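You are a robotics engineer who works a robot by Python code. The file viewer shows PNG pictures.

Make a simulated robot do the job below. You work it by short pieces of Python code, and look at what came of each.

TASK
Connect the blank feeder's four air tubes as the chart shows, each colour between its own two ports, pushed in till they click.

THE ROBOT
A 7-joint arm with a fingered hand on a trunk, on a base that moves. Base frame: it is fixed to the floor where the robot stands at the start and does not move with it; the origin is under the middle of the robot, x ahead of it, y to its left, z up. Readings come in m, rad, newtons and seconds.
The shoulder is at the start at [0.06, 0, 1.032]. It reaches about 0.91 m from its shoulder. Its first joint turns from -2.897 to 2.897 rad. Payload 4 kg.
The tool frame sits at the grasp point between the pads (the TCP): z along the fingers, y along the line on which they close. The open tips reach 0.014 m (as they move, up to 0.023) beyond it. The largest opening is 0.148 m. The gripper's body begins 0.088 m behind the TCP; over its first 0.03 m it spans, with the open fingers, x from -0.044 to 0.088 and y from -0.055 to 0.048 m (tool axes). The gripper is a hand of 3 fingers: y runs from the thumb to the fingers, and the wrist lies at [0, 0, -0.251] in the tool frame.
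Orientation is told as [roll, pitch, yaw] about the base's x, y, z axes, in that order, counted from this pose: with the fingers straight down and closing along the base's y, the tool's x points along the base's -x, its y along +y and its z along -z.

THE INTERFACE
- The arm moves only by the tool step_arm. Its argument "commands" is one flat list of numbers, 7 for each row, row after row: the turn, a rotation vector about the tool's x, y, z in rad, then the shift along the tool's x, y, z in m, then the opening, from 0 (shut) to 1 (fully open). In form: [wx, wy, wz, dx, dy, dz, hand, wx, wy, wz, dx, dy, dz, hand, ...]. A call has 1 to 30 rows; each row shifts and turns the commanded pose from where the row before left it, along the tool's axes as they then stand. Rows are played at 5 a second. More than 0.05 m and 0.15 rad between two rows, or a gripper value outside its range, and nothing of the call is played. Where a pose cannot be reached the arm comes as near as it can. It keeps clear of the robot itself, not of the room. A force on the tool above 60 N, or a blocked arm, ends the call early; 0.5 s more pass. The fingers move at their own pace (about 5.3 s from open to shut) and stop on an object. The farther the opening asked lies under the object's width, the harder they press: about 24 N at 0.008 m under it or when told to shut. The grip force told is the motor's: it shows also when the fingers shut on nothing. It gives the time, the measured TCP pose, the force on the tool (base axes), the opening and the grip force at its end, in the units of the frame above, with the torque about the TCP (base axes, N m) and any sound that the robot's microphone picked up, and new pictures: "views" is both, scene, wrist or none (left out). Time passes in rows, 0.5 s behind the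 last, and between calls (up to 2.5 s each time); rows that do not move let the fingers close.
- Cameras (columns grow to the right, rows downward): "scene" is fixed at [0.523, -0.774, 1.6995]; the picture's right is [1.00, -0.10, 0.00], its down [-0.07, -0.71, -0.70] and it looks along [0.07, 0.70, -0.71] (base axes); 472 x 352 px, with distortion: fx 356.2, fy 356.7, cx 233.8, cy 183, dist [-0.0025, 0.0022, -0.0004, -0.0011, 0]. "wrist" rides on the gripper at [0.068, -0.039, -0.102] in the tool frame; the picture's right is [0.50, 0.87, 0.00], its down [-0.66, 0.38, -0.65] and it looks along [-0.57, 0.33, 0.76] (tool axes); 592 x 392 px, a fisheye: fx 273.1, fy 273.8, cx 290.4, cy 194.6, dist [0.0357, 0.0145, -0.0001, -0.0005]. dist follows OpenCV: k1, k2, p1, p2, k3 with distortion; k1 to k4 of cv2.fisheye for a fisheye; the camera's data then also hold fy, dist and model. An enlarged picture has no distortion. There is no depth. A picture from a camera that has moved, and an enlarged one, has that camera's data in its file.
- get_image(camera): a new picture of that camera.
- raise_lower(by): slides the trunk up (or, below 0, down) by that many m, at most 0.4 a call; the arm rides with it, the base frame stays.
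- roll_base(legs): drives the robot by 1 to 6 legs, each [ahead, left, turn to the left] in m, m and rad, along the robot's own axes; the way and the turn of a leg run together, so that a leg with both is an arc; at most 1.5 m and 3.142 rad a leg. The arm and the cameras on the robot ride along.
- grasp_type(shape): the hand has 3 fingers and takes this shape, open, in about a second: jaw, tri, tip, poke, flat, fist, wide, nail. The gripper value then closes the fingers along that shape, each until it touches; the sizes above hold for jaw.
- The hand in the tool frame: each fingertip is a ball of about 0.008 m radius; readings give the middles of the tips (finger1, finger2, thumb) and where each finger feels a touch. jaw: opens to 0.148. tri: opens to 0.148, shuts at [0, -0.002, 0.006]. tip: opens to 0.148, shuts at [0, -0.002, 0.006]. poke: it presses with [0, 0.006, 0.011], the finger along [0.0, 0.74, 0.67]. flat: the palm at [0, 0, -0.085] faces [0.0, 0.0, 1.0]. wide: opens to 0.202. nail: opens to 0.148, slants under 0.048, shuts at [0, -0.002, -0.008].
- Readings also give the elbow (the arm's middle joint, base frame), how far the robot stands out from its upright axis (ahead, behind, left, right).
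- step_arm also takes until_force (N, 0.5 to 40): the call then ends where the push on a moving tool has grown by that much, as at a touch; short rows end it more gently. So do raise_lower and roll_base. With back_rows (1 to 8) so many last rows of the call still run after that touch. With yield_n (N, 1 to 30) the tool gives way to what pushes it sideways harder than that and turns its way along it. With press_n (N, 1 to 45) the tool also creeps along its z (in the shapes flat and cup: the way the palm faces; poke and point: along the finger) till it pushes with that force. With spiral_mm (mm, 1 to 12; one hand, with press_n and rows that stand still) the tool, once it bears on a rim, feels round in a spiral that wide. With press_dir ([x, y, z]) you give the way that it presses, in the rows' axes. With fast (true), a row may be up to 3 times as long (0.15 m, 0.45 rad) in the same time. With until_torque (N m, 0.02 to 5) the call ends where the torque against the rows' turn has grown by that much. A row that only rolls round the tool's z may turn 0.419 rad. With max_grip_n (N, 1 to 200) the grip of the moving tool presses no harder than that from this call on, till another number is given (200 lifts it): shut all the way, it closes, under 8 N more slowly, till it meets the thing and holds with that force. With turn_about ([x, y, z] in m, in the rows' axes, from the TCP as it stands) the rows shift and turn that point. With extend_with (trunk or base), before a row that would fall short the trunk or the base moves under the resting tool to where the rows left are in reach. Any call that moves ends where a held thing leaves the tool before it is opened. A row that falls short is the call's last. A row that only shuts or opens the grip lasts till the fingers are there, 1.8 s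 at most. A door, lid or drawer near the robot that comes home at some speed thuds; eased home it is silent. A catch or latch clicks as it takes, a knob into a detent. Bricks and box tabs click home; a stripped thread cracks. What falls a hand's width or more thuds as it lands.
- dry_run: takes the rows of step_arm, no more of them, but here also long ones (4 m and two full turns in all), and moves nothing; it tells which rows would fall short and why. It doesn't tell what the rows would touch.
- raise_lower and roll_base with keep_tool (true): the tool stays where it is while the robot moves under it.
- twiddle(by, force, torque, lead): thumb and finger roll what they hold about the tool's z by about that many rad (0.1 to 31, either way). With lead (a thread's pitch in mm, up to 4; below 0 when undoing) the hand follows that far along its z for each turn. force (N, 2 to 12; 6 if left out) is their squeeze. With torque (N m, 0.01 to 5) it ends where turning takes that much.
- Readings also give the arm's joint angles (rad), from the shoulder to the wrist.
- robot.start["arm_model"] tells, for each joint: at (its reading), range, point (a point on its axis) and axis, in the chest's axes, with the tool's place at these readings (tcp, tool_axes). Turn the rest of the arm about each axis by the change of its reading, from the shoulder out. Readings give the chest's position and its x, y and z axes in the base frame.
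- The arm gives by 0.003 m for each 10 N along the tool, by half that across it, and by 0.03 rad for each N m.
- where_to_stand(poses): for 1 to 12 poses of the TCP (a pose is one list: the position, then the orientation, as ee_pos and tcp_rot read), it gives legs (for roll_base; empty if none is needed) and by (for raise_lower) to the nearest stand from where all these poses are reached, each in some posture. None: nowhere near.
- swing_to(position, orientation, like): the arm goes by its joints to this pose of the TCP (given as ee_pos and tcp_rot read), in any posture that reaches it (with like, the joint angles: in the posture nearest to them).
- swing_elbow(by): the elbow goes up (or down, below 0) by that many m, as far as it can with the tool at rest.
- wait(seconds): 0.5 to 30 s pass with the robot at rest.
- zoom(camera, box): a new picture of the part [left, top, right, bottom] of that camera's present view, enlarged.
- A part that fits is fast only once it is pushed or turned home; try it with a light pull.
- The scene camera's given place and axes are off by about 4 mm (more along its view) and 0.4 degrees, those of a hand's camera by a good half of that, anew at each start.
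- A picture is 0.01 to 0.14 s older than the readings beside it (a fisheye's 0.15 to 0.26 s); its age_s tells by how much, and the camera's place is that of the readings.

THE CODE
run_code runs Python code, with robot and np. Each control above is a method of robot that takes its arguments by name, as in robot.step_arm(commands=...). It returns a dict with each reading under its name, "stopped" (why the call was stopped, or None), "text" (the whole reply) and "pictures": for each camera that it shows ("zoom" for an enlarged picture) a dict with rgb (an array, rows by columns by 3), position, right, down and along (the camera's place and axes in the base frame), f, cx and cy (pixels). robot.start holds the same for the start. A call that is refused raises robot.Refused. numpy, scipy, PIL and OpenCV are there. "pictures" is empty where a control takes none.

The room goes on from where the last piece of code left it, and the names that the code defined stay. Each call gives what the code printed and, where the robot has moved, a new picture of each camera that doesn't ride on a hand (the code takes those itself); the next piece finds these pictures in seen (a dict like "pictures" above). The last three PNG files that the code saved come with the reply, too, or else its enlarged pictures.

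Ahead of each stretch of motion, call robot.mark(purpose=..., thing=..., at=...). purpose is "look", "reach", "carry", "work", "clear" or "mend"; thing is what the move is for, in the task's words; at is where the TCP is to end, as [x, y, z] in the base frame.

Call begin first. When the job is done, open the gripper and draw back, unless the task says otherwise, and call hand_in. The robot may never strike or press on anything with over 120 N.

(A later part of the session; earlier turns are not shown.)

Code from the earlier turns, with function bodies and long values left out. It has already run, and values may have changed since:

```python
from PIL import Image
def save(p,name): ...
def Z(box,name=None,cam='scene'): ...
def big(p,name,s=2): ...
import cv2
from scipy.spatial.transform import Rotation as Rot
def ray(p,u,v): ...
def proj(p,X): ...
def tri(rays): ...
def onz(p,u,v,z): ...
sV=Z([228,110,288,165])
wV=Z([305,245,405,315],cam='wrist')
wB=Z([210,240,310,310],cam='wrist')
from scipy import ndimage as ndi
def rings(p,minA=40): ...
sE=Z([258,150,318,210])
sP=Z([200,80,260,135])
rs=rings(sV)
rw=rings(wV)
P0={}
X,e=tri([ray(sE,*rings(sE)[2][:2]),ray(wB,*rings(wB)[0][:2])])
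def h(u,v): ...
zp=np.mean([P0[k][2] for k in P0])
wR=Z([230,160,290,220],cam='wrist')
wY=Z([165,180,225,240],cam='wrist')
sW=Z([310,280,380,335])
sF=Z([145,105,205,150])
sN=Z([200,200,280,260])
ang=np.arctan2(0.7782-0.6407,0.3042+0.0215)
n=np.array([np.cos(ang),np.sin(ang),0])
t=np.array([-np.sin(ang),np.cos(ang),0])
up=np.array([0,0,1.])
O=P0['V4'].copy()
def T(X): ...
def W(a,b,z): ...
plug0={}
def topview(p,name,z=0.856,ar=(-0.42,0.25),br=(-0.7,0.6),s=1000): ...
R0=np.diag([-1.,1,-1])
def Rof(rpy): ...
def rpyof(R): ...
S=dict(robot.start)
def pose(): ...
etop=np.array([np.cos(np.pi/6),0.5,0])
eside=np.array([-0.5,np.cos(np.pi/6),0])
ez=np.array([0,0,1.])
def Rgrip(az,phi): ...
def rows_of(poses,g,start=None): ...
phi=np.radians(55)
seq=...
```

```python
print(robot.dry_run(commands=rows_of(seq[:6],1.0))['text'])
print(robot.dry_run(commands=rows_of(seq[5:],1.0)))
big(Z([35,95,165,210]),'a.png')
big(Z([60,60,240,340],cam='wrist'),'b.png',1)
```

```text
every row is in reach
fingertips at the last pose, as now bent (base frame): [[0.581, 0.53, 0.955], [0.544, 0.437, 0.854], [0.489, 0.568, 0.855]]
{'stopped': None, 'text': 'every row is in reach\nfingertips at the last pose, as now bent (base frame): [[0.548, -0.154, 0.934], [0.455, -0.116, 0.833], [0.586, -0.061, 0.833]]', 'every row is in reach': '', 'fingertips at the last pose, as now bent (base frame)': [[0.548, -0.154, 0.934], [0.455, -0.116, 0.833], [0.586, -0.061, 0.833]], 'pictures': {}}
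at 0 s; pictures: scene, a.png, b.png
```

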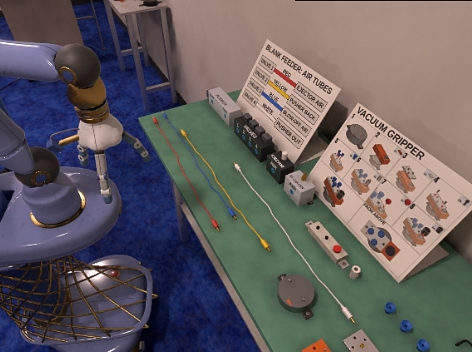

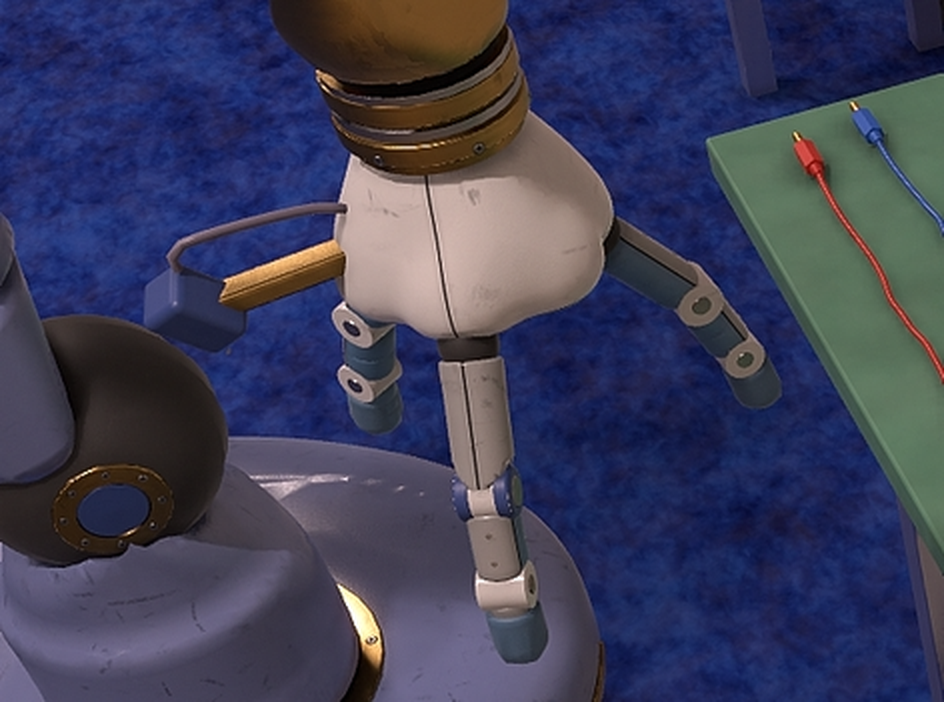

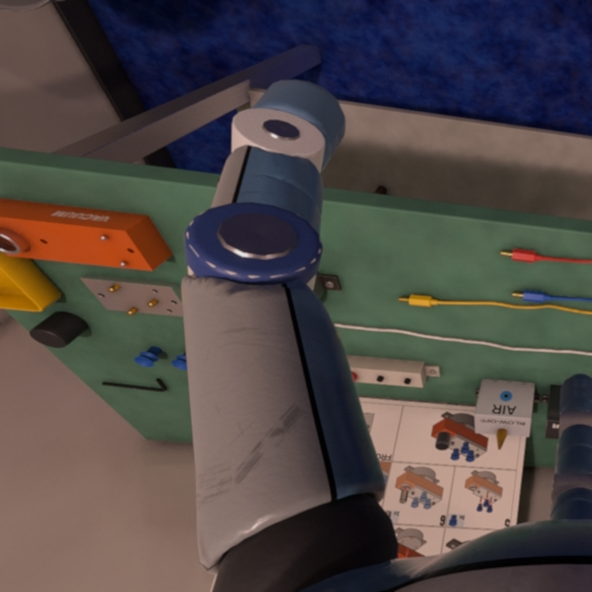

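```python
from scipy.spatial.transform import Slerp
CMD=[None]
def path(wps,start=None,v=0.04,w=0.13,blend=0.04,nmin=2):
    p0,Q0=start if start is not None else pose()
    P=[p0]+[np.array(x[0],float) for x in wps];Q=[Q0]+[x[1] for x in wps]
    L=[max(np.linalg.norm(P[i+1]-P[i])/v,Rot.from_matrix(Q[i].T@Q[i+1]).magnitude()/w,1e-3) for i in range(len(P)-1)]
    s=np.r_[0,np.cumsum(L)];M=600;ss=np.linspace(0,s[-1],M)
    PP=np.stack([np.interp(ss,s,np.array(P)[:,k]) for k in range(3)],1)
    qq=Slerp(s,Rot.from_matrix(np.array(Q)))(np.clip(ss,0,s[-1])).as_quat()
    for i in range(1,M):
        if qq[i]@qq[i-1]<0: qq[i]*=-1
    if len(P)>2:
        k=int(min(blend/v,0.9*min(L))/s[-1]*M)
        if k>1:
            def sm(A):
                B=np.r_[2*A[0]-A[k:0:-1],A,2*A[-1]-A[-2:-k-2:-1]]
                return ndi.uniform_filter1d(B,2*k+1,axis=0)[k:-k]
            PP=sm(PP);qq=sm(qq)
    N=max(nmin,int(np.ceil(s[-1]+2)))
    wt=np.minimum(1,np.minimum(np.arange(1,N+1),np.arange(N,0,-1))/3.);f=np.cumsum(wt)/wt.sum()*s[-1]
    out=[(np.array([np.interp(x,ss,PP[:,k]) for k in range(3)]),Rot.from_quat([np.interp(x,ss,qq[:,k]) for k in range(4)]).as_matrix()) for x in f]
    out[-1]=(P[-1],Q[-1]);return out
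def tipsT():
    return np.array(S['fingertips'])
def step(rows,show=True,**kw):
    r=robot.step_arm(commands=rows,**kw);S.clear();S.update(r)
    if show: print('\n'.join(l for l in r['text'].split('\n') if not l.startswith(('chest','stands','robot x','trunk','elbow'))))
    return r
def go(wps,g,show=True,kw={},**pk):
    ps=path(wps,**pk);assert len(ps)<=30,len(ps)
    gs=g(len(ps)) if callable(g) else g
    r=step(rows_of(ps,gs),show,**kw);CMD[0]=ps[-1]
    p,R=pose();e=p-ps[-1][0]
    print('rows',len(ps),'err mm(a,b,z)',np.round(1000*np.array([e@n,e@t,e[2]]),2),'rot',Rot.from_matrix(R@ps[-1][1].T).as_rotvec(),'stopped',r['stopped'])
    return r
Ctool=np.array([0,0,0.006])-0.0087*etop
def tcp_for(C,R): return np.array(C)-R@Ctool
tip,boot=plug0['Wf'];u=(tip-boot)/np.linalg.norm(tip-boot);az=np.arctan2(u[1],u[0])
Rg=Rgrip(az,phi);C=tip-0.036*u
pre=tcp_for(C+0.035*up-0.012*u,Rg)
robot.mark(purpose='reach',thing='white tube, left end',at=tcp_for(C,Rg).tolist())
go([(pre+0.06*up-0.02*u,Rg),(pre,Rg)],0.19,nmin=22)
w=robot.get_image(camera='wrist')['pictures']['wrist'];big(w,'a.png')
sc=robot.start['pictures']['scene']
def SZ(X,half=30,name=None,s=2):
    u,v=proj(sc,X);p=Z([int(u-half*1.34),int(v-half),int(u+half*1.34),int(v+half)])
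    if name: big(p,name,s)
    return p
SZ(pre,45,'b.png');
```

```text
t: 4.9
ee_pos: [0.6288, 0.1107, 0.9057]
tcp_rot: [0.622, 0.785, -0.417]
wrist_force: [-0.5, 0.1, 0.4]
moment: [-0.04, 0.02, 0.01]
grip_width: 0.0269
finger_force: 0.0
shape: jaw
fingertips: [[0.0193, 0.0104, 0.0056], [-0.0185, 0.0116, 0.0056], [0.0009, -0.0216, 0.0063]]
joint angles: [0.042, 1.22, -0.255, 0.675, 1.04, 1.822, -1.121]
joints allow a turn about the tool's z of: [4.189, -1.92]
rows 22 err mm(a,b,z) [-0.41  0.48 -0.87] rot [-0.0003 -0.0039  0.0019] stopped None
at 5 s; pictures: scene, a.png, b.png
```

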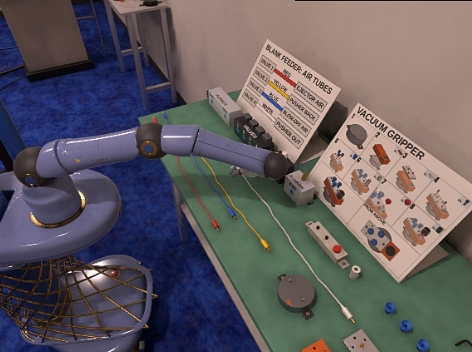

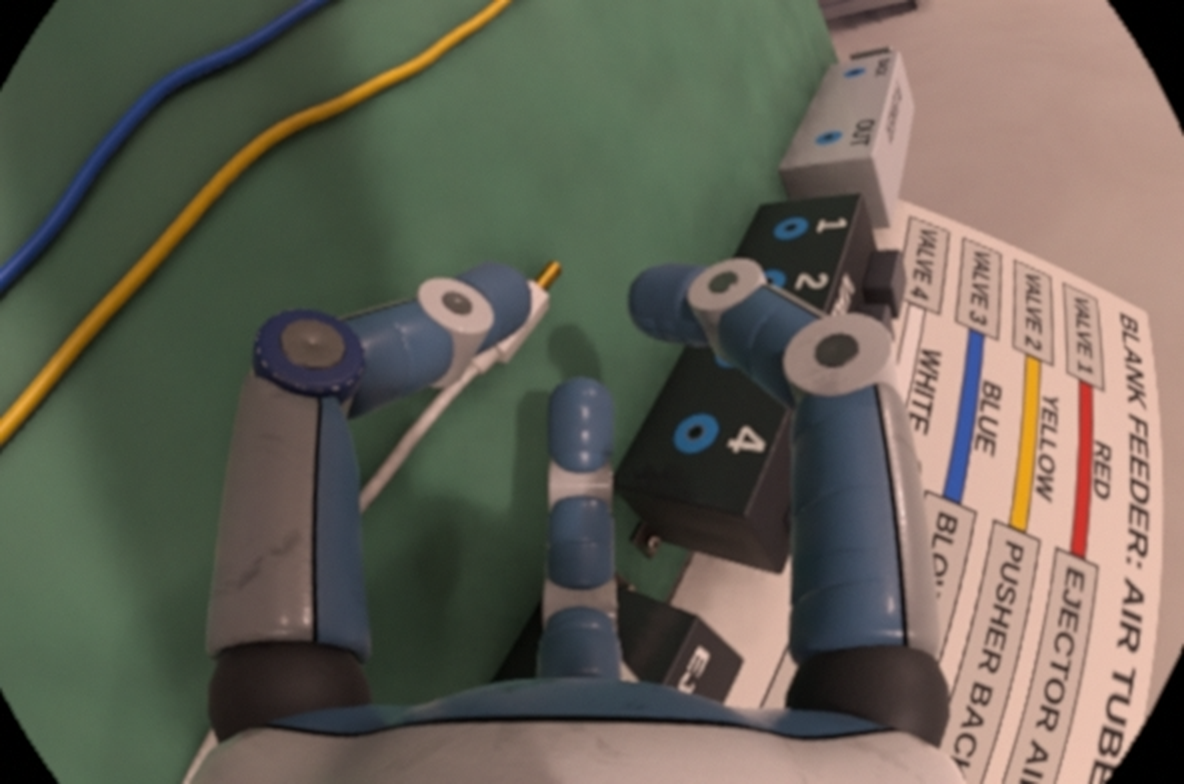

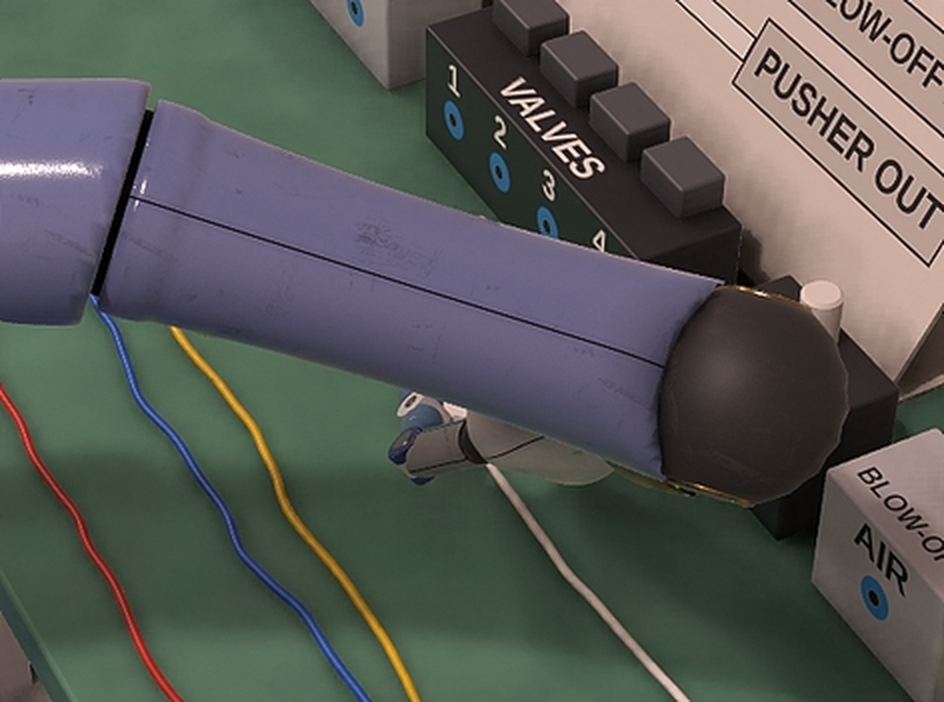

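```python
p,R=pose()
def intool(pic,u,v,nrm,off):
    o,d=ray(pic,u,v);p,R=pose();o=R.T@(o-p);d=R.T@d;nrm=np.array(nrm);return o+d*(off-o@nrm)/(d@nrm)
for nm,uv in [('knuckle',(311,350)),('dip',(455,303)),('tip',(490,301)),('base',(290,690))]:
    for off in (0,0.008,0.01): print(nm,off,intool(w,*h(*uv),[1,0,0],off))
for nm,uv in [('knuckle',(838,352)),('dip',(725,282)),('tip',(668,302))]:
    for off in (0,0.008,0.01):
        x=intool(w,*h(*uv),-eside,off);print(nm,off,x@etop,x[2])
print([2*proj(w,p+R@x) for x in tipsT()])
print(R.T@(w['position']-p),R.T@w['along'],R.T@w['right'])
w1a=Z([230,110,330,210],cam='wrist');big(w1a,'a.png')
w1b=Z([310,180,390,260],cam='wrist')
w1c=Z([365,85,425,145],cam='wrist')
w1d=Z([390,20,455,85],cam='wrist');big(w1d,'b.png',1)
for q in (w1b,w1c,w1d): print(rings(q))
print(S['elbow'],S['chest position'])
```

```text
knuckle 0 [ 0.     -0.053  -0.0331]
knuckle 0.008 [ 0.008  -0.0513 -0.0414]
knuckle 0.01 [ 0.01   -0.0508 -0.0434]
dip 0 [ 0.     -0.0314 -0.0018]
dip 0.008 [ 0.008  -0.0323 -0.0138]
dip 0.01 [ 0.01   -0.0325 -0.0167]
tip 0 [ 0.     -0.0238  0.005 ]
tip 0.008 [ 0.008  -0.0256 -0.0078]
tip 0.01 [ 0.01  -0.026 -0.011]
base 0 [ 0.     -0.0375 -0.0868]
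base 0.008 [ 0.008  -0.0376 -0.0888]
base 0.01 [ 0.01   -0.0377 -0.0893]
knuckle 0 0.05177327413952351 -0.03284924465329837
knuckle 0.008 0.05033705962922837 -0.04122856451257791
knuckle 0.01 0.04997800600165458 -0.04332339447739781
dip 0 0.03800842713461949 0.0021096402220865673
dip 0.008 0.0382056919094969 -0.010418262927390759
dip 0.01 0.03825500810321626 -0.01355023871476009
tip 0 0.024029503222863756 0.004393458323736235
tip 0.008 0.025885651865518354 -0.008405466331379174
tip 0.01 0.026349689026182007 -0.01160519749515801
[array([657.58  , 300.4596]), array([581.1379, 405.8426]), array([500.3214, 298.5911])]
[ 0.0681 -0.0385 -0.1035] [-0.5656  0.3269  0.7572] [0.5007 0.8657 0.0002]
[(np.float64(268.07), np.float64(264.95), 15763, 3083), (np.float64(365.73), np.float64(18.64), 651, 0)]
[(np.float64(202.0), np.float64(523.34), 4030, 0), (np.float64(281.77), np.float64(307.3), 10062, 1983)]
[(np.float64(187.03), np.float64(460.45), 3028, 686), (np.float64(321.73), np.float64(192.24), 1885, 468)]
[0.3885, -0.0226, 1.1136] [-0.0006, 0.0017, 1.0317]
at 5 s; pictures: a.png, b.png
```

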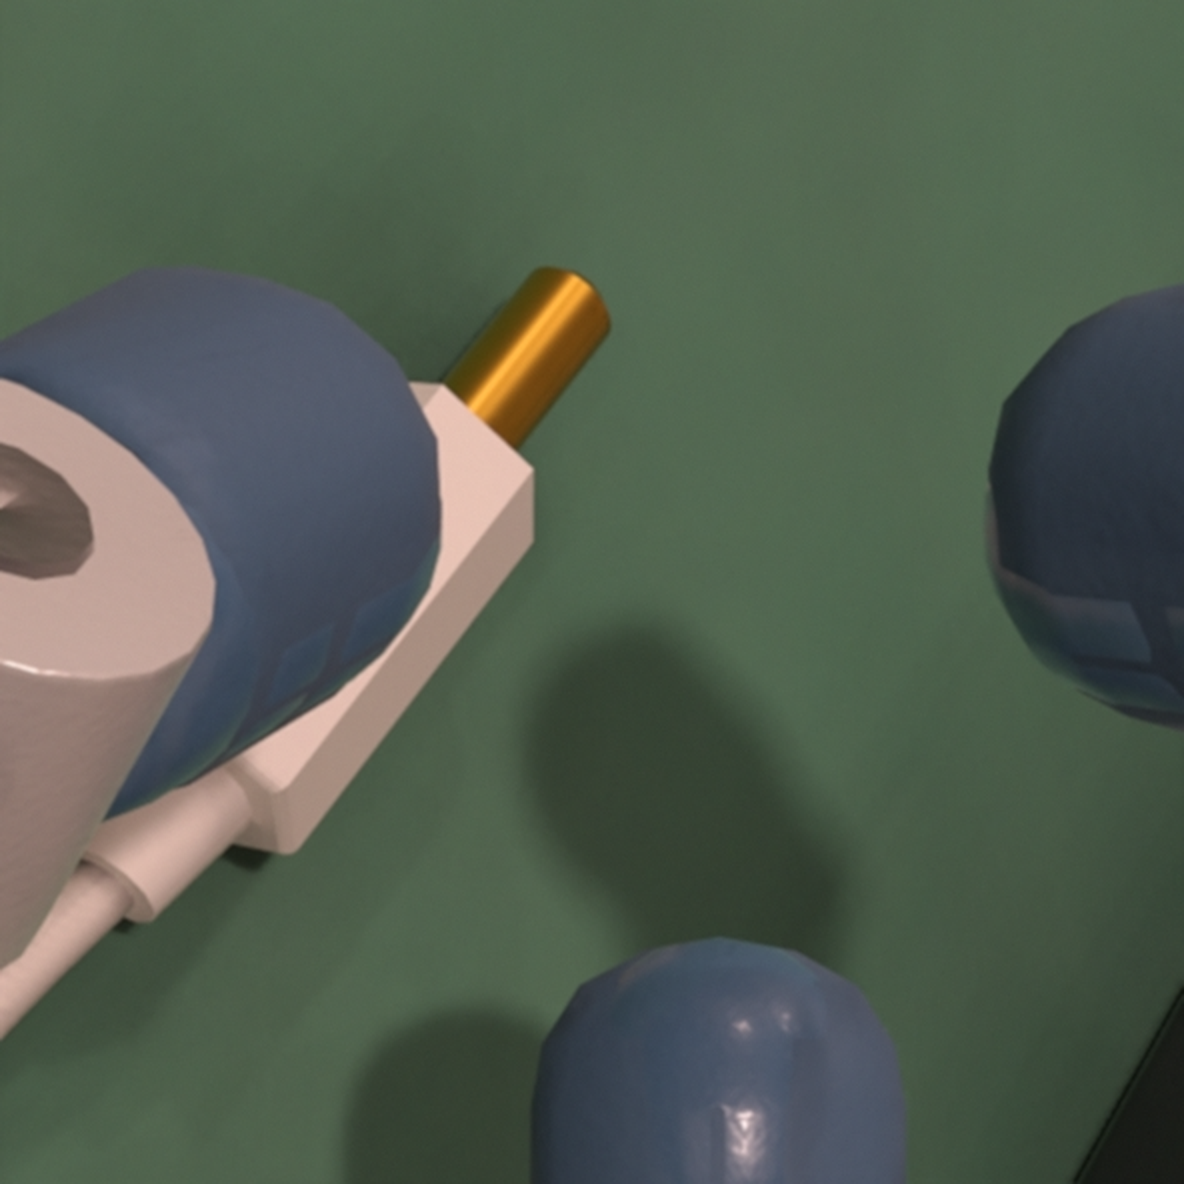

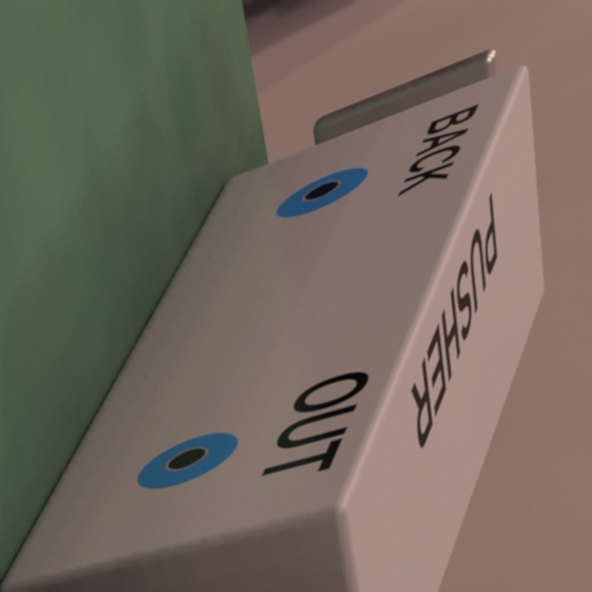

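```python
from scipy.optimize import least_squares
OBS=[]  # (poseid or 'S', pic, name, uv, sigma_px)
def meta(p): return {k:v for k,v in p.items() if k!='rgb'}
def ob(pid,p,name,uv,s=0.4): OBS.append((pid,meta(p),name,np.array(uv[:2],float),s))
for i in range(4):
    ob('S',sV,'V%d'%(i+1),rs[1+i],0.3);ob(0,wV,'V%d'%(i+1),rw[3-i],0.3)
ob('S',sE,'EJ',rings(sE)[1],.3);ob('S',sE,'BL',rings(sE)[2],.3);ob('S',sP,'PB',rings(sP)[0],.3);ob('S',sP,'PO',rings(sP)[1],.3);ob(0,wB,'BL',rings(wB)[0],.3)
ob(1,w1b,'V4',rings(w1b)[0],2);ob(1,w1c,'V1',rings(w1c)[1],2);ob(1,w1d,'PO',rings(w1d)[0],1);ob(1,w1d,'PB',rings(w1d)[1],1)
for nm,ps_,a,pw,b in [('t_Vb4',sV,(503,668),wV,(150,376)),('t_Vb1',sV,(167,286),wV,(938,443)),('t_Bb',sE,(593,661),wB,(241,359)),('t_Bb2',sE,(419,462),wB,(626,392)),
   ('p_W',sV,(165,670),wV,(402,190)),('p_R',sN,(227,363),wR,(229,353)),('p_B',sN,(426,222),wR,(357,796)),('p_Y',sN,(826,601),wY,(268,504))]:
    ob('S',ps_,nm,h(*a),1.2);ob(0,pw,nm,h(*b),1.2)
ob(1,w1a,'p_W',h(578,292),3)
def axes(p): return np.stack([p['right'],p['down'],p['along']],1)
def corr(p,e,e2=None):
    q=dict(p);A=axes(p);pos=p['position']+A@e[:3];A=A@Rot.from_rotvec(e[3:]).as_matrix()
    if e2 is not None: pos=pos+e2[:3];A=Rot.from_rotvec(e2[3:]).as_matrix()@A
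    q.update(position=pos,right=A[:,0],down=A[:,1],along=A[:,2]);return q
CAL={}
def BA(verbose=True):
    pids=sorted({o[0] for o in OBS if o[0]!='S'});free=sorted({o[2] for o in OBS if isinstance(o[2],str) and o[2][1]=='_'})
    X0={k:tri([ray(o[1],*o[3]) for o in OBS if isinstance(o[2],str) and o[2]==k])[0] for k in free}
    def unpack(x):
        es,ew=x[:6],x[6:12];a0,b0,z0,da,sp=x[12:17];bs=x[17:21]
        tt=np.array([-np.sin(ang+da),np.cos(ang+da),0]);o=W(a0,b0,0.884+z0)
        pts={'V%d'%(4-i):o+tt*i*(0.045+sp) for i in range(4)}
        for k,b,d in zip(('EJ','BL','PO','PB'),(-0.11,-0.22,0.245,0.365),bs): pts[k]=o+tt*(b+d)
        j=23
        for k in free: pts[k]=X0[k]+x[j:j+3];j+=3
        pe={}
        for k in pids: pe[k]=x[j:j+6];j+=6
        return es,ew,pts,pe
    def res(x):
        es,ew,pts,pe=unpack(x);r=[es/np.array([.004,.004,.008,.007,.007,.007]),ew/np.array([.002,.002,.003,.004,.004,.004]),[x[16]/0.0001]]
        for k in pids: r.append(pe[k]/np.array([.0004]*3+[.0012]*3))
        for k in free:
            if k[0]=='t': r.append([(pts[k][2]-0.854-x[21])/0.0005])
            if k[0]=='p': r.append([(pts[k][2]-0.861-x[22])/0.0004])
        for pid,p,nm,uv,s in OBS:
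            if isinstance(nm,str): q=corr(p,es) if pid=='S' else corr(p,ew,pe[pid]);X=pts[nm]
            else: q=corr(p,ew);X=nm
            r.append((proj(q,X)-uv)/s)
        return np.concatenate(r)
    sol=least_squares(res,np.zeros(23+3*len(free)+6*len(pids)),x_scale=0.001,loss='soft_l1',f_scale=2)
    es,ew,pts,pe=unpack(sol.x);sd=np.sqrt(np.diag(np.linalg.inv(sol.jac.T@sol.jac)))
    CAL.update(es=es,ew=ew,pts=pts,pe=pe,ang=ang+sol.x[15],zt=0.854+sol.x[21],zp=0.861+sol.x[22])
    if verbose:
        print('cost',sol.cost,len(sol.fun),'max',np.abs(sol.fun).max());print('es',es,'\new',ew,sd[6:12]);print('ang',np.degrees(CAL['ang']),'zt',CAL['zt'],'zplug',CAL['zp'],'sd',sd[12:16])
        for k in pts:
            if k[1]!='_': print(k,T(pts[k]))
BA();print(T(CAL['pts']['p_W']),CAL['pe'])
wf=Z([210,110,370,250],cam='wrist')
im=cv2.resize(wf['rgb'],None,fx=2,fy=2,interpolation=cv2.INTER_CUBIC)
for q,col in ((wf,(255,0,0)),(corr(wf,CAL['ew']),(0,255,0))):
  for x in tipsT():
    X=p+R@x;d=X-q['position'];d/=np.linalg.norm(d);e1=np.cross(d,up);e1/=np.linalg.norm(e1);e2=np.cross(d,e1)
    pts=np.array([2*proj(q,X+0.008*(np.cos(a)*e1+np.sin(a)*e2))+.5 for a in np.linspace(0,6.29,40)])
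    cv2.polylines(im,[np.int32(pts)],True,col,1)
Image.fromarray(im).save('a.png')
```

```text
cost 18.867622069814114 101 max 7.182409454126924
es [ 0.0001 -0.0002  0.0083 -0.0018  0.0033  0.0032] 
ew [-0.0005  0.0002 -0.0009  0.0019 -0.0028 -0.0024] [0.0014 0.0014 0.0027 0.0022 0.0022 0.0023]
ang 22.08834273803439 zt 0.8503971356478082 zplug 0.8576086078884262 sd [0.0026 0.0017 0.0019 0.003 ]
V4 [ 0.0042 -0.0009  0.8796]
V3 [0.0049 0.0448 0.8796]
V2 [0.0055 0.0905 0.8796]
V1 [0.0061 0.1362 0.8796]
EJ [ 0.0027 -0.1115  0.8796]
BL [ 0.0011 -0.2211  0.8796]
PO [0.0076 0.242  0.8796]
PB [0.0093 0.3613 0.8796]
[-0.0802  0.0075  0.8573] {0: array([ 0.0002,  0.0001, -0.0001, -0.0003, -0.0005, -0.0001]), 1: array([-0.0002, -0.0002,  0.0001,  0.0004,  0.0002,  0.0003])}
at 5 s; pictures: a.png
```

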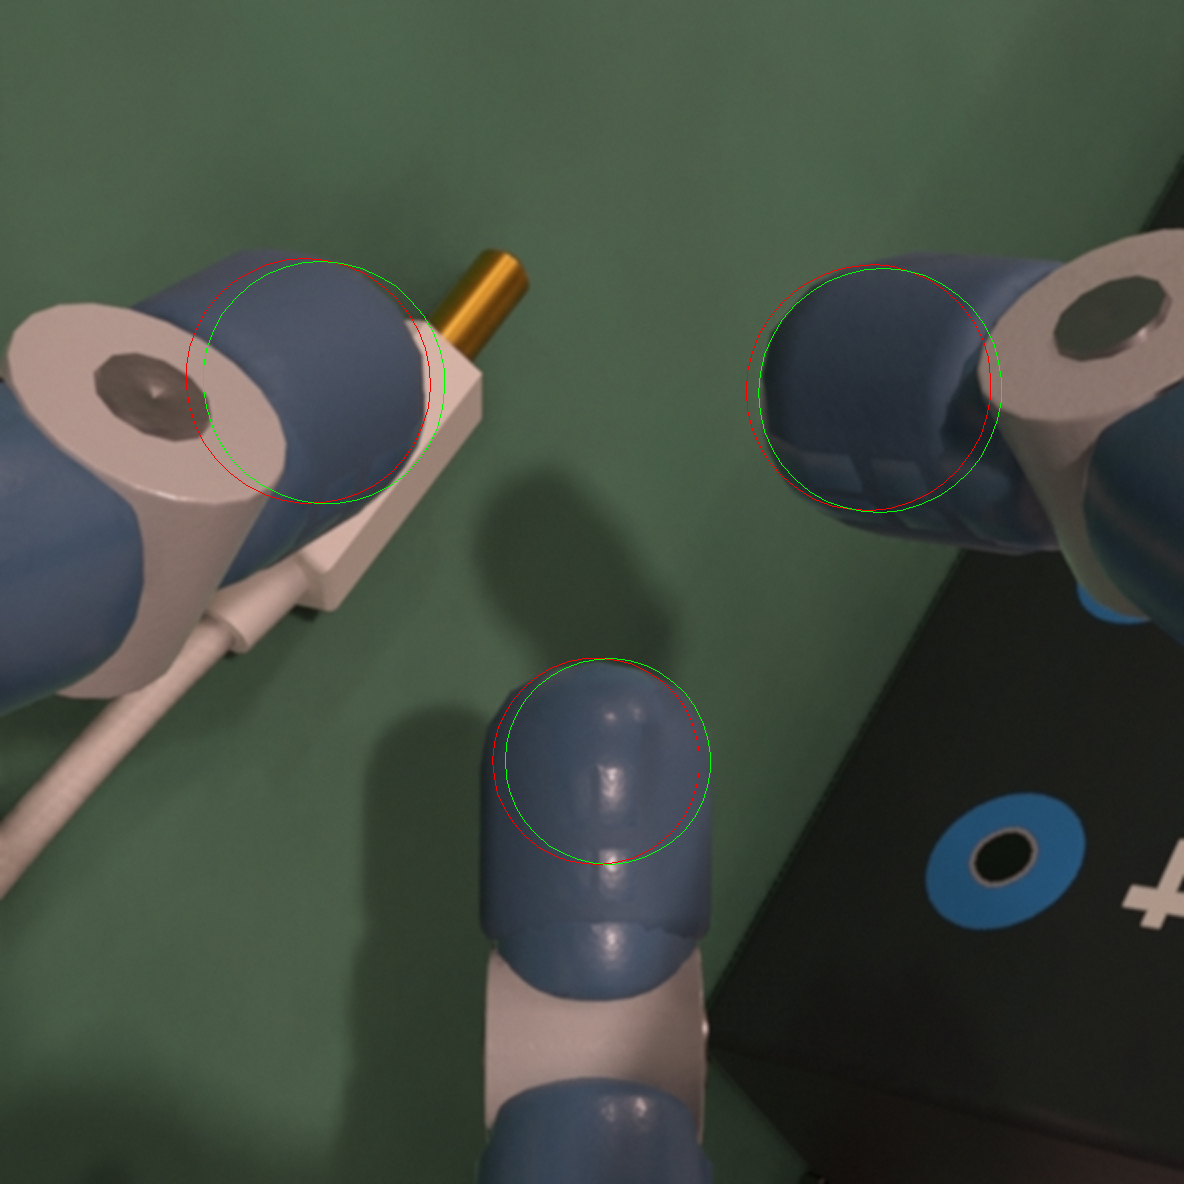

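```python
import inspect
def nomtips(r): return [np.array([r*np.cos(a),r*np.sin(a),0.006]) for a in np.radians([30,150,270])]
for x,uv in zip(nomtips(0.0219),[(886,386),(596,762),(304,380)]): ob(1,wf,p+R@x,h(*uv),2.0)
def BA(verbose=True):
    pids=sorted({o[0] for o in OBS if o[0]!='S'});free=sorted({o[2] for o in OBS if isinstance(o[2],str) and o[2][1]=='_'})
    X0={k:tri([ray(o[1],*o[3]) for o in OBS if isinstance(o[2],str) and o[2]==k])[0] for k in free}
    def unpack(x):
        es,ew=x[:6],x[6:12];a0,b0,z0,da,sp=x[12:17];bs=x[17:21]
        tt=np.array([-np.sin(ang+da),np.cos(ang+da),0]);o=W(a0,b0,0.884+z0)
        pts={'V%d'%(4-i):o+tt*i*(0.045+sp) for i in range(4)}
        for k,b,d in zip(('EJ','BL','PO','PB'),(-0.11,-0.22,0.245,0.365),bs): pts[k]=o+tt*(b+d)
        j=23
        for k in free: pts[k]=X0[k]+x[j:j+3];j+=3
        pe={}
        for k in pids: pe[k]=x[j:j+6];j+=6
        return es,ew,pts,pe
    def res(x):
        es,ew,pts,pe=unpack(x);r=[es/np.array([.004,.004,.008,.007,.007,.007]),ew/np.array([.002,.002,.003,.004,.004,.004]),[x[16]/0.002]]
        for k in pids: r.append(pe[k]/np.array([.0004]*3+[.0012]*3))
        for k in free:
            if k[0]=='t': r.append([(pts[k][2]-0.854-x[21])/0.0005])
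            if k[0]=='p': r.append([(pts[k][2]-0.861-x[22])/0.0004])
        for pid,p,nm,uv,s in OBS:
            if isinstance(nm,str): q=corr(p,es) if pid=='S' else corr(p,ew,pe[pid]);X=pts[nm]
            else: q=corr(p,ew);X=nm
            r.append((proj(q,X)-uv)/s)
        return np.concatenate(r)
    sol=least_squares(res,np.zeros(23+3*len(free)+6*len(pids)),x_scale=0.001)
    sol=least_squares(res,sol.x,x_scale=0.001,loss='soft_l1',f_scale=2)
    es,ew,pts,pe=unpack(sol.x);sd=np.sqrt(np.diag(np.linalg.inv(sol.jac.T@sol.jac)))
    CAL.update(es=es,ew=ew,pts=pts,pe=pe,ang=ang+sol.x[15],zt=0.854+sol.x[21],zp=0.861+sol.x[22])
    if verbose:
        print('cost',sol.cost,len(sol.fun),'max',np.abs(sol.fun).max());print('es',es,'\new',ew,sd[6:12]);print('ang',np.degrees(CAL['ang']),'zt',CAL['zt'],'zplug',CAL['zp'],'sd',sd[12:16])
        for k in pts:
            if k[1]!='_': print(k,T(pts[k]))
BA();print(T(CAL['pts']['p_W']),CAL['pe'])
q=corr(w1a,CAL['ew']);zp=CAL['zp']
for nm,uv,dz in [('tip',(578,292),0),('boot',(112,880),0),('topfront',(533,468),0.007),('topback',(280,785),0.007)]:
    print(nm,T(onz(q,*h(*uv),zp+dz)))
```

```text
cost 6.823989363434246 107 max 1.2004207690833133
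es [ 0.0021  0.001   0.0086 -0.0007  0.0035  0.0022] 
ew [-0.0005  0.0001  0.0026 -0.0001 -0.0013 -0.0033] [0.0003 0.0003 0.001  0.0016 0.0016 0.002 ]
ang 22.095718162708128 zt 0.8469488904064459 zplug 0.8542260220138849 sd [0.0012 0.0009 0.001  0.0028]
V4 [0.0085 0.0015 0.8763]
V3 [0.0091 0.0475 0.8763]
V2 [0.0097 0.0935 0.8763]
V1 [0.0104 0.1395 0.8763]
EJ [ 0.0069 -0.1094  0.8763]
BL [ 0.0054 -0.2195  0.8763]
PO [0.0119 0.2458 0.8763]
PB [0.0135 0.3656 0.8763]
[-0.0767  0.0097  0.854 ] {0: array([-0.0001, -0.    , -0.0001, -0.0003,  0.0002,  0.0002]), 1: array([ 0.    ,  0.    ,  0.0001, -0.    , -0.0001, -0.0003])}
tip [-0.0769  0.0093  0.8542]
boot [-0.0785 -0.0391  0.8542]
topfront [-0.0764 -0.0058  0.8612]
topback [-0.0776 -0.0312  0.8612]
at 5 s; pictures: none, as the robot has not moved
```

```python
tip=onz(q,*h(578,292),zp);boot=onz(q,*h(112,880),zp)
ang=CAL['ang'];n=np.array([np.cos(ang),np.sin(ang),0]);t=np.array([-np.sin(ang),np.cos(ang),0]);O=CAL['pts']['V4'].copy();O[2]=0
u=(tip-boot)/np.linalg.norm(tip-boot);az=np.arctan2(u[1],u[0]);Rg=Rgrip(az,phi)
C=tip-0.036*u;C[2]=CAL['zt']+0.008
def tcpC(C,R,r): return np.array(C)-R@(np.array([0,0,0.006])-0.5*r*etop)
tg=tcpC(C,Rg,0.0205)
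robot.mark(purpose='reach',thing='white tube, left end',at=tg.tolist())
go([(tg+0.016*up,Rg),(tg-0.002*up,Rg)],0.025/0.148,v=0.005,blend=0.005,kw=dict(until_force=2.5))
p,R=pose();print([T(p+R@x) for x in tipsT()],T(C))
wg=Z([200,90,380,260],cam='wrist');big(wg,'a.png')
```

```text
t: 7.8
ee_pos: [0.6312, 0.1283, 0.8713]
tcp_rot: [0.616, 0.794, -0.42]
wrist_force: [-1.1, -0.3, 0.5]
moment: [0.0, -0.01, 0.02]
grip_width: 0.0255
finger_force: 0.0
shape: jaw
fingertips: [[0.0181, 0.0106, 0.0062], [-0.0168, 0.0101, 0.0056], [0.0001, -0.0209, 0.0049]]
joint angles: [0.028, 1.292, -0.234, 0.641, 1.038, 1.778, -1.121]
joints allow a turn about the tool's z of: [4.189, -1.92]
stopped in row 12: the force on the tool changed by as much as was asked; the commanded pose now lies on the row's line, as far along as the tool got
rows 12 err mm(a,b,z) [0.61 2.35 6.51] rot [-0.0005  0.0061 -0.0028] stopped stopped in row 12: the force on the tool changed by as much as was asked; the commanded pose now lies on the row's line, as far along as the tool got
[array([-0.085 , -0.0089,  0.885 ]), array([-0.0685, -0.0272,  0.8602]), array([-0.1038, -0.0276,  0.8601])] [-0.0862 -0.0293  0.8549]
at 8 s; pictures: scene, a.png
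```

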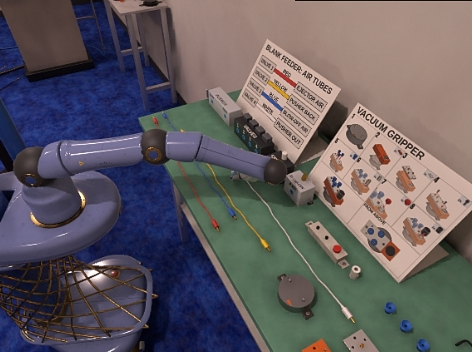

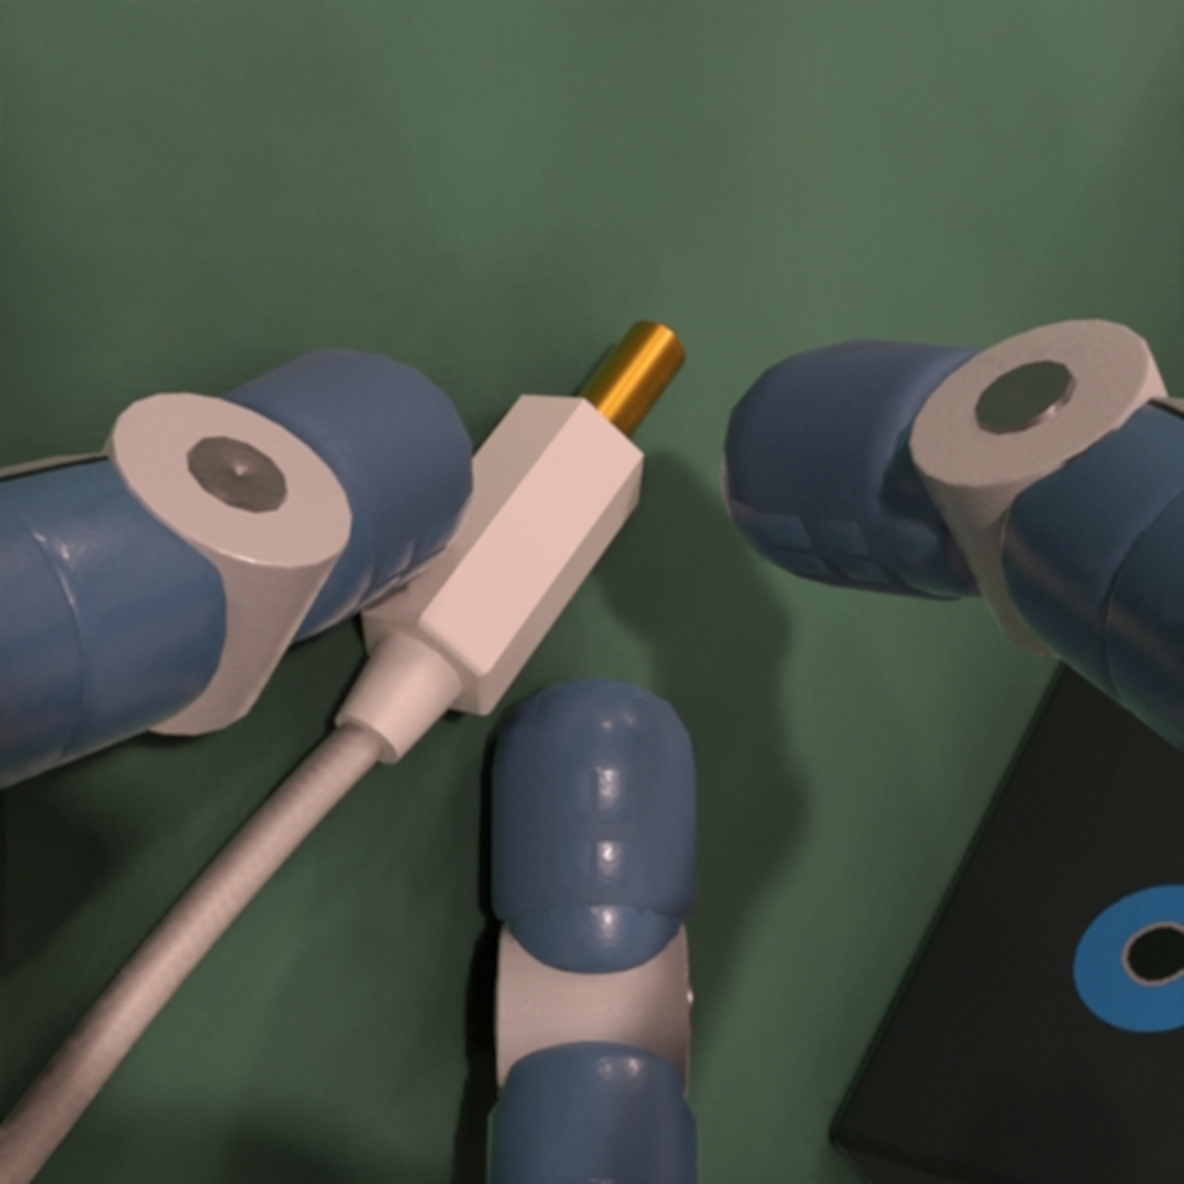

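```python
DIM=dict(R=0.007,L=0.026,ls=0.015,rs=0.003)
def hexv(k,s,D=DIM): a=np.radians(-30+60*k);return np.array([s,D['R']*np.cos(a),D['R']*np.sin(a)])  # x fwd,y left,z up; origin front face
clicks=[((0,0),(524,396)),((1,0),(583,398)),((2,0),(644,456)),((3,0),(640,508)),((0,1),(362,613)),((1,1),(420,620)),((2,1),(484,675)),((3,1),(485,716))]
clicks1=[((1,0),(443,384)),((2,0),(533,468)),((3,0),(533,540)),((2,1),(280,787)),((3,1),(291,855))]
qg=corr(wg,CAL['ew']);q1=corr(w1a,CAL['ew'])
def res(x):
    D=dict(R=x[6],L=x[7]);Rp=Rot.from_euler('xyz',x[3:6]).as_matrix();r=[]
    for q_,cl in ((qg,clicks),(q1,clicks1)):
        for (k,e),uv in cl: r.append(proj(q_,x[:3]+Rp@hexv(k,-e*D['L'],D))-h(*uv))
    return np.concatenate(r)
s=least_squares(res,np.r_[tip-0.015*u,0,0,az,0.007,0.026],x_scale=0.001);print(T(s.x[:3]),s.x[3:],az,s.fun)
ob(2,wg,'p_W',h(662,342),2)
w2b=Z([335,190,395,250],cam='wrist');print(rings(w2b));big(w2b,'b.png',1)
w2=robot.get_image(camera='wrist')['pictures']['wrist'];big(w2,'a.png')
```

```text
[-0.0912 -0.0134  0.8635] [ 0.2071 -0.0407  1.9429  0.0067  0.0231] 1.9386511479587438 [ -3.9052   5.7188  -1.2979   9.5468  -2.2952  10.4799  -4.5209   7.0971
  -6.7238   1.4808  -3.9196   6.6169  -2.7569   9.4582  -3.9909   8.0826
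   4.6802  -7.8922   4.572   -5.024    2.3729  -6.1802   5.9121  -8.807
   2.7445 -11.7943]
[(np.float64(420.58), np.float64(386.81), 35097, 6891), (np.float64(514.19), np.float64(160.35), 43, 0)]
at 8 s; pictures: b.png, a.png
```

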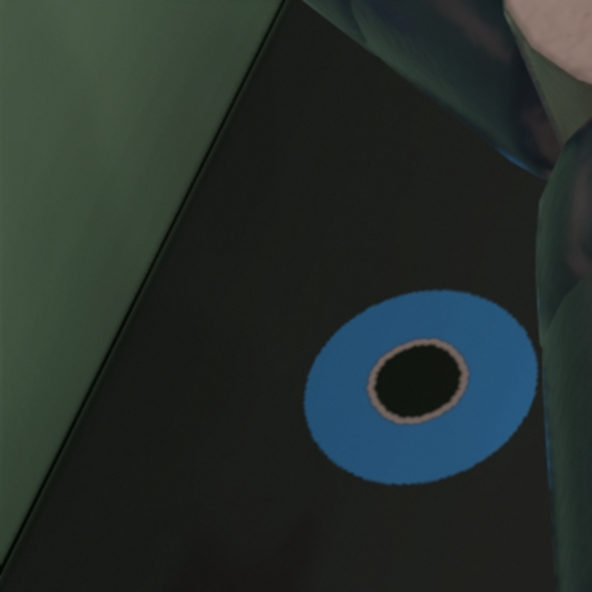

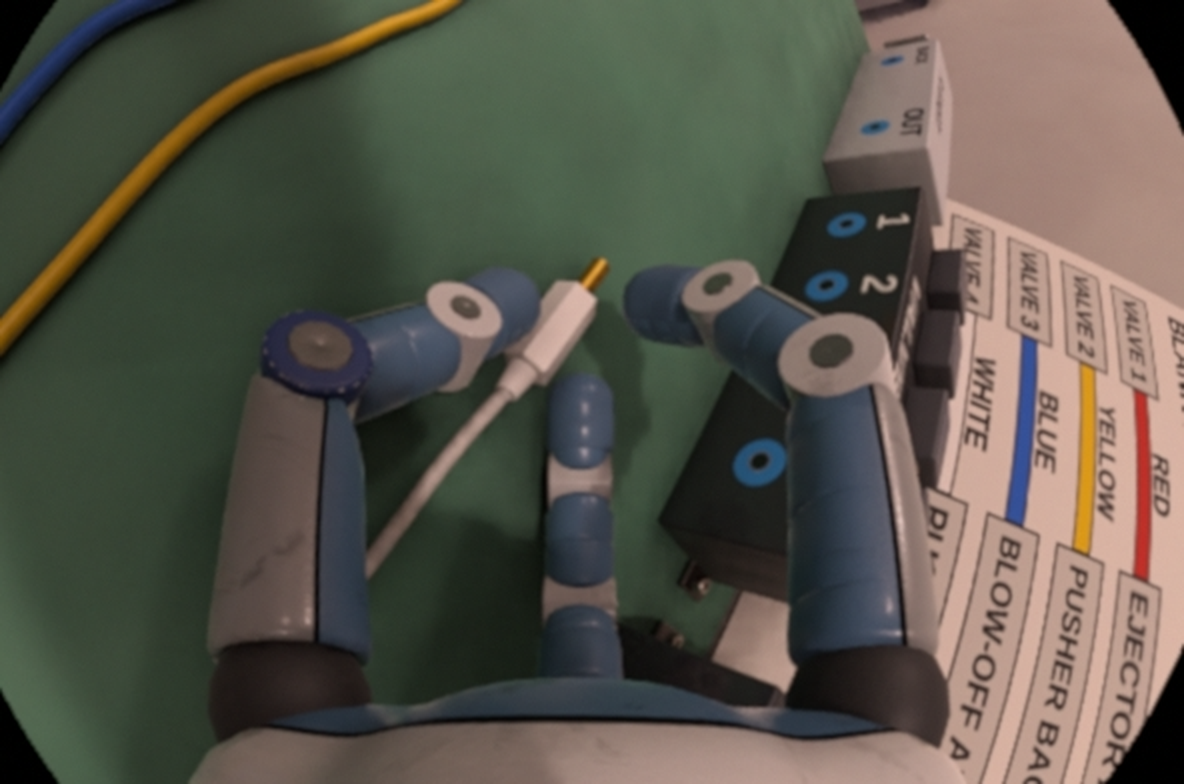

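```python
wg2=Z([200,90,380,260],cam='wrist');print(wg['position'],wg2['position'],wg['along'],wg2['along'],w2b['position'])
big(wg2,'a.png')
w2c=Z([395,90,455,165],cam='wrist');w2d=Z([410,15,475,80],cam='wrist')
print(rings(w2c),rings(w2d))
for pic,k in ((w2b,'V4'),(w2c,'V2'),(w2c,'V1'),(w2d,'PO'),(w2d,'PB'),(wg2,'p_W')): print(k,proj(corr(pic,CAL['ew']),CAL['pts'][k]),pic['f'])
```

```text
[0.5895 0.046  0.9637] [0.5895 0.046  0.9637] [ 0.3705  0.6049 -0.7048] [ 0.3705  0.6049 -0.7048] [0.5895 0.046  0.9637]
[(np.float64(171.77), np.float64(435.17), 12586, 2497), (np.float64(267.73), np.float64(206.56), 9802, 1954)] [(np.float64(203.16), np.float64(455.91), 3432, 757), (np.float64(313.01), np.float64(193.73), 1956, 538)]
V4 [394.621  411.7009] 2208.4
V2 [152.9635 455.1477] 1759.1
V1 [249.7643 226.395 ] 1759.1
PO [190.4594 470.227 ] 1391.9
PB [301.6779 207.4034] 1391.9
p_W [322.2082 181.1118] 830.1
at 8 s; pictures: a.png
```

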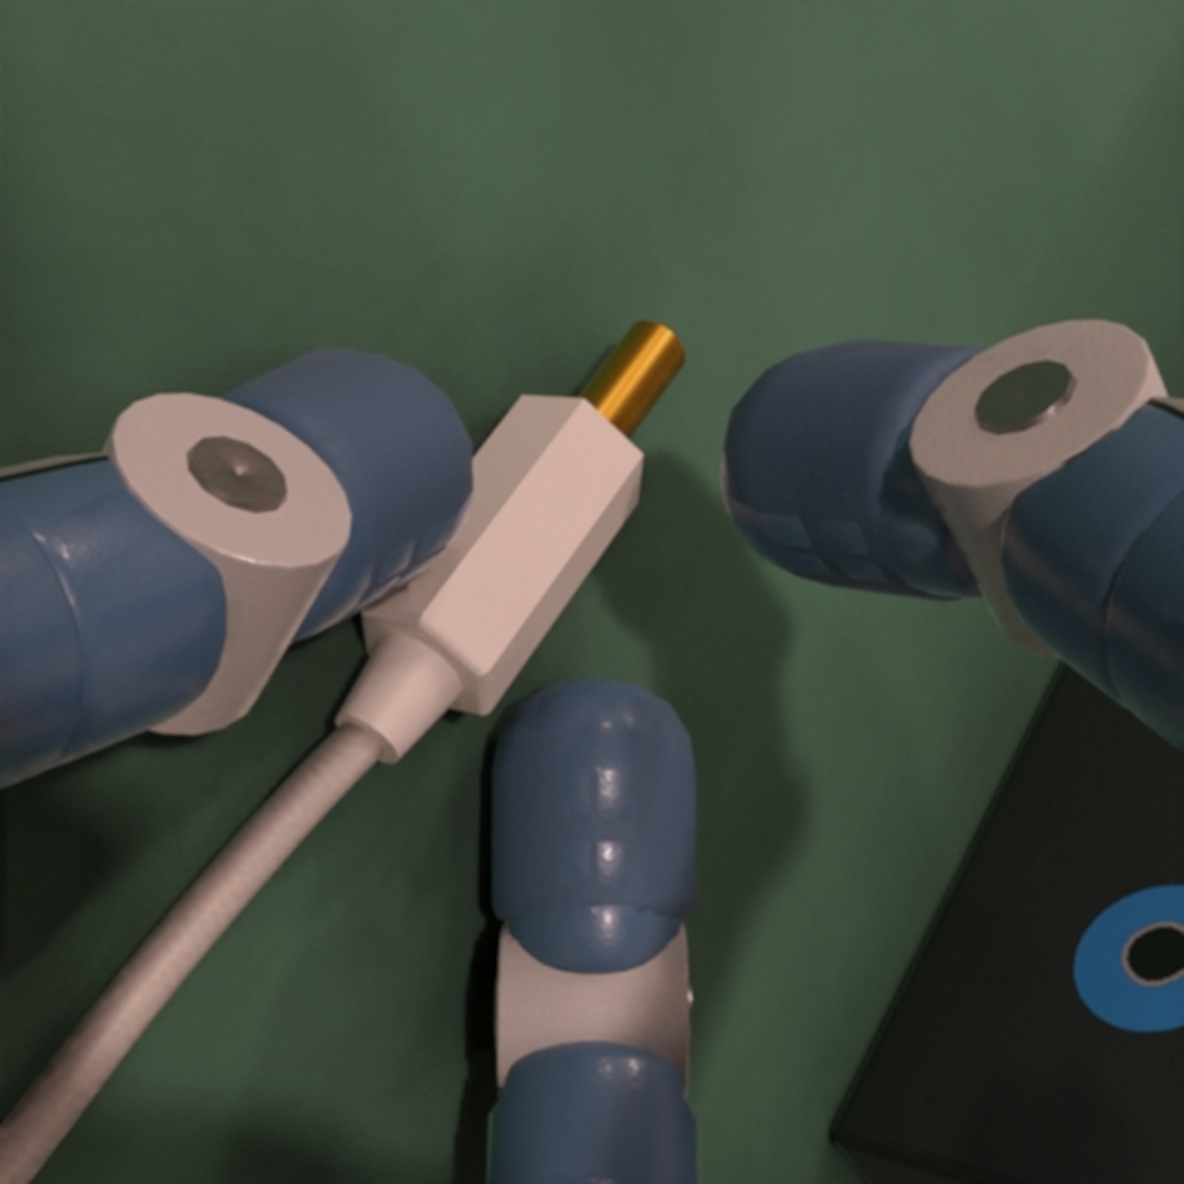

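```python
p,R=pose();c0=axes(wg2).T@(p-wg2['position']);print(c0,R.T@(wg2['position']-p),R.T@wg2['along'],R.T@wg2['right'])
def corr(p,e,e2=None):
    q=dict(p);A=axes(p);tc=p['position']+A@c0;pos=p['position']+A@e[:3];A=A@Rot.from_rotvec(e[3:]).as_matrix()
    if e2 is not None:
        Q=Rot.from_rotvec(e2[3:]).as_matrix();pos=tc+Q@(pos-tc)+e2[:3];A=Q@A
    q.update(position=pos,right=A[:,0],down=A[:,1],along=A[:,2]);return q
ob(2,w2b,'V4',rings(w2b)[0],2);ob(2,w2c,'V2',rings(w2c)[0],1.5);ob(2,w2c,'V1',rings(w2c)[1],1.5);ob(2,w2d,'PO',rings(w2d)[0],1);ob(2,w2d,'PB',rings(w2d)[1],1)
SP=[0.002]
def BA(verbose=True):
    pids=sorted({o[0] for o in OBS if o[0]!='S'});free=sorted({o[2] for o in OBS if isinstance(o[2],str) and o[2][1]=='_'})
    X0={k:tri([ray(o[1],*o[3]) for o in OBS if isinstance(o[2],str) and o[2]==k])[0] for k in free}
    def unpack(x):
        es,ew=x[:6],x[6:12];a0,b0,z0,da,sp=x[12:17];bs=x[17:21]
        tt=np.array([-np.sin(ang+da),np.cos(ang+da),0]);o=W(a0,b0,0.88+z0)
        pts={'V%d'%(4-i):o+tt*i*(0.046+sp) for i in range(4)}
        for k,b,d in zip(('EJ','BL','PO','PB'),(-0.11,-0.22,0.245,0.365),bs): pts[k]=o+tt*(b+d)
        j=23
        for k in free: pts[k]=X0[k]+x[j:j+3];j+=3
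        pe={}
        for k in pids: pe[k]=x[j:j+6];j+=6
        return es,ew,pts,pe
    def res(x):
        es,ew,pts,pe=unpack(x);r=[es/np.array([.004,.004,.008,.007,.007,.007]),ew/np.array([.002,.002,.003,.004,.004,.004]),[x[16]/SP[0]]]
        for k in pids: r.append(pe[k]/np.array([.0007]*3+[.005]*3))
        for k in free:
            if k[0]=='t': r.append([(pts[k][2]-0.854-x[21])/0.0005])
            if k[0]=='p': r.append([(pts[k][2]-0.861-x[22])/0.0004])
        for pid,p,nm,uv,s in OBS:
            if isinstance(nm,str): q=corr(p,es) if pid=='S' else corr(p,ew,pe[pid]);X=pts[nm]
            else: q=corr(p,ew);X=nm
            r.append((proj(q,X)-uv)/s)
        return np.concatenate(r)
    sol=least_squares(res,np.zeros(23+3*len(free)+6*len(pids)),x_scale=0.001)
    es,ew,pts,pe=unpack(sol.x);sd=np.sqrt(np.diag(np.linalg.inv(sol.jac.T@sol.jac)))
    CAL.update(es=es,ew=ew,pts=pts,pe=pe,ang=ang+sol.x[15],zt=0.854+sol.x[21],zp=0.861+sol.x[22])
    if verbose:
        print('cost',sol.cost,len(sol.fun),'max',np.abs(sol.fun).max());print('es',es,'\new',ew,sd[6:12]);print('ang',np.degrees(CAL['ang']),'zt',CAL['zt'],'zplug',CAL['zp'],'sd',sd[12:17])
        for k in pts:
            if k[1]!='_': print(k,T(pts[k]))
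BA();print(T(CAL['pts']['p_W']),CAL['pe'])
qg=corr(wg,CAL['ew'],CAL['pe'][2]);q1=corr(w1a,CAL['ew'],CAL['pe'][1])
s=least_squares(res,np.r_[tip-0.015*u,0,0,az,0.007,0.026],x_scale=0.001);print(T(s.x[:3]),s.x[3:],az,s.fun)
```

```text
[-0.0001 -0.0075  0.1304] [ 0.0691 -0.0397 -0.1035] [-0.5669  0.3264  0.7563] [0.5    0.866  0.0011]
cost 10.823066580186623 125 max 1.2564911798918152
es [0.0011 0.0013 0.01   0.0005 0.0037 0.0016] 
ew [-0.0005  0.0001  0.0025  0.0002 -0.001  -0.0023] [0.0004 0.0004 0.0009 0.0027 0.0027 0.0027]
ang 22.083572509140062 zt 0.8479039120996648 zplug 0.8551232066654221 sd [0.0012 0.0009 0.0011 0.0033 0.0001]
V4 [-0.0005  0.001   0.8772]
V3 [-0.0005  0.047   0.8772]
V2 [-0.0005  0.0931  0.8772]
V1 [-0.0005  0.1391  0.8772]
EJ [-0.0006 -0.1098  0.8772]
BL [-0.0006 -0.2198  0.8772]
PO [-0.0005  0.2453  0.8772]
PB [-0.0005  0.3652  0.8772]
[-0.0857  0.008   0.8549] {0: array([-0.0002, -0.0001, -0.0001,  0.0006, -0.0009,  0.0024]), 1: array([-0.0006,  0.0009,  0.0007,  0.0002, -0.0019,  0.0006]), 2: array([ 0.0008, -0.0008, -0.0006, -0.0027,  0.0027, -0.0006])}
[-0.0865 -0.0079  0.856 ] [ 0.1402 -0.0043  1.9336  0.0068  0.0253] 1.9386511479587438 [ 0.1511  1.7198  0.7365  2.0467 -0.3031  0.5819 -0.626  -1.4252 -1.4032
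 -1.5371 -0.5212 -0.0966  0.4928  0.7933  0.9734  1.3669  0.0019 -0.5132
  0.01   -0.81    0.2996 -0.3707  0.4084  0.1256 -0.3517 -0.7639]
at 8 s; pictures: none, as the robot has not moved
```

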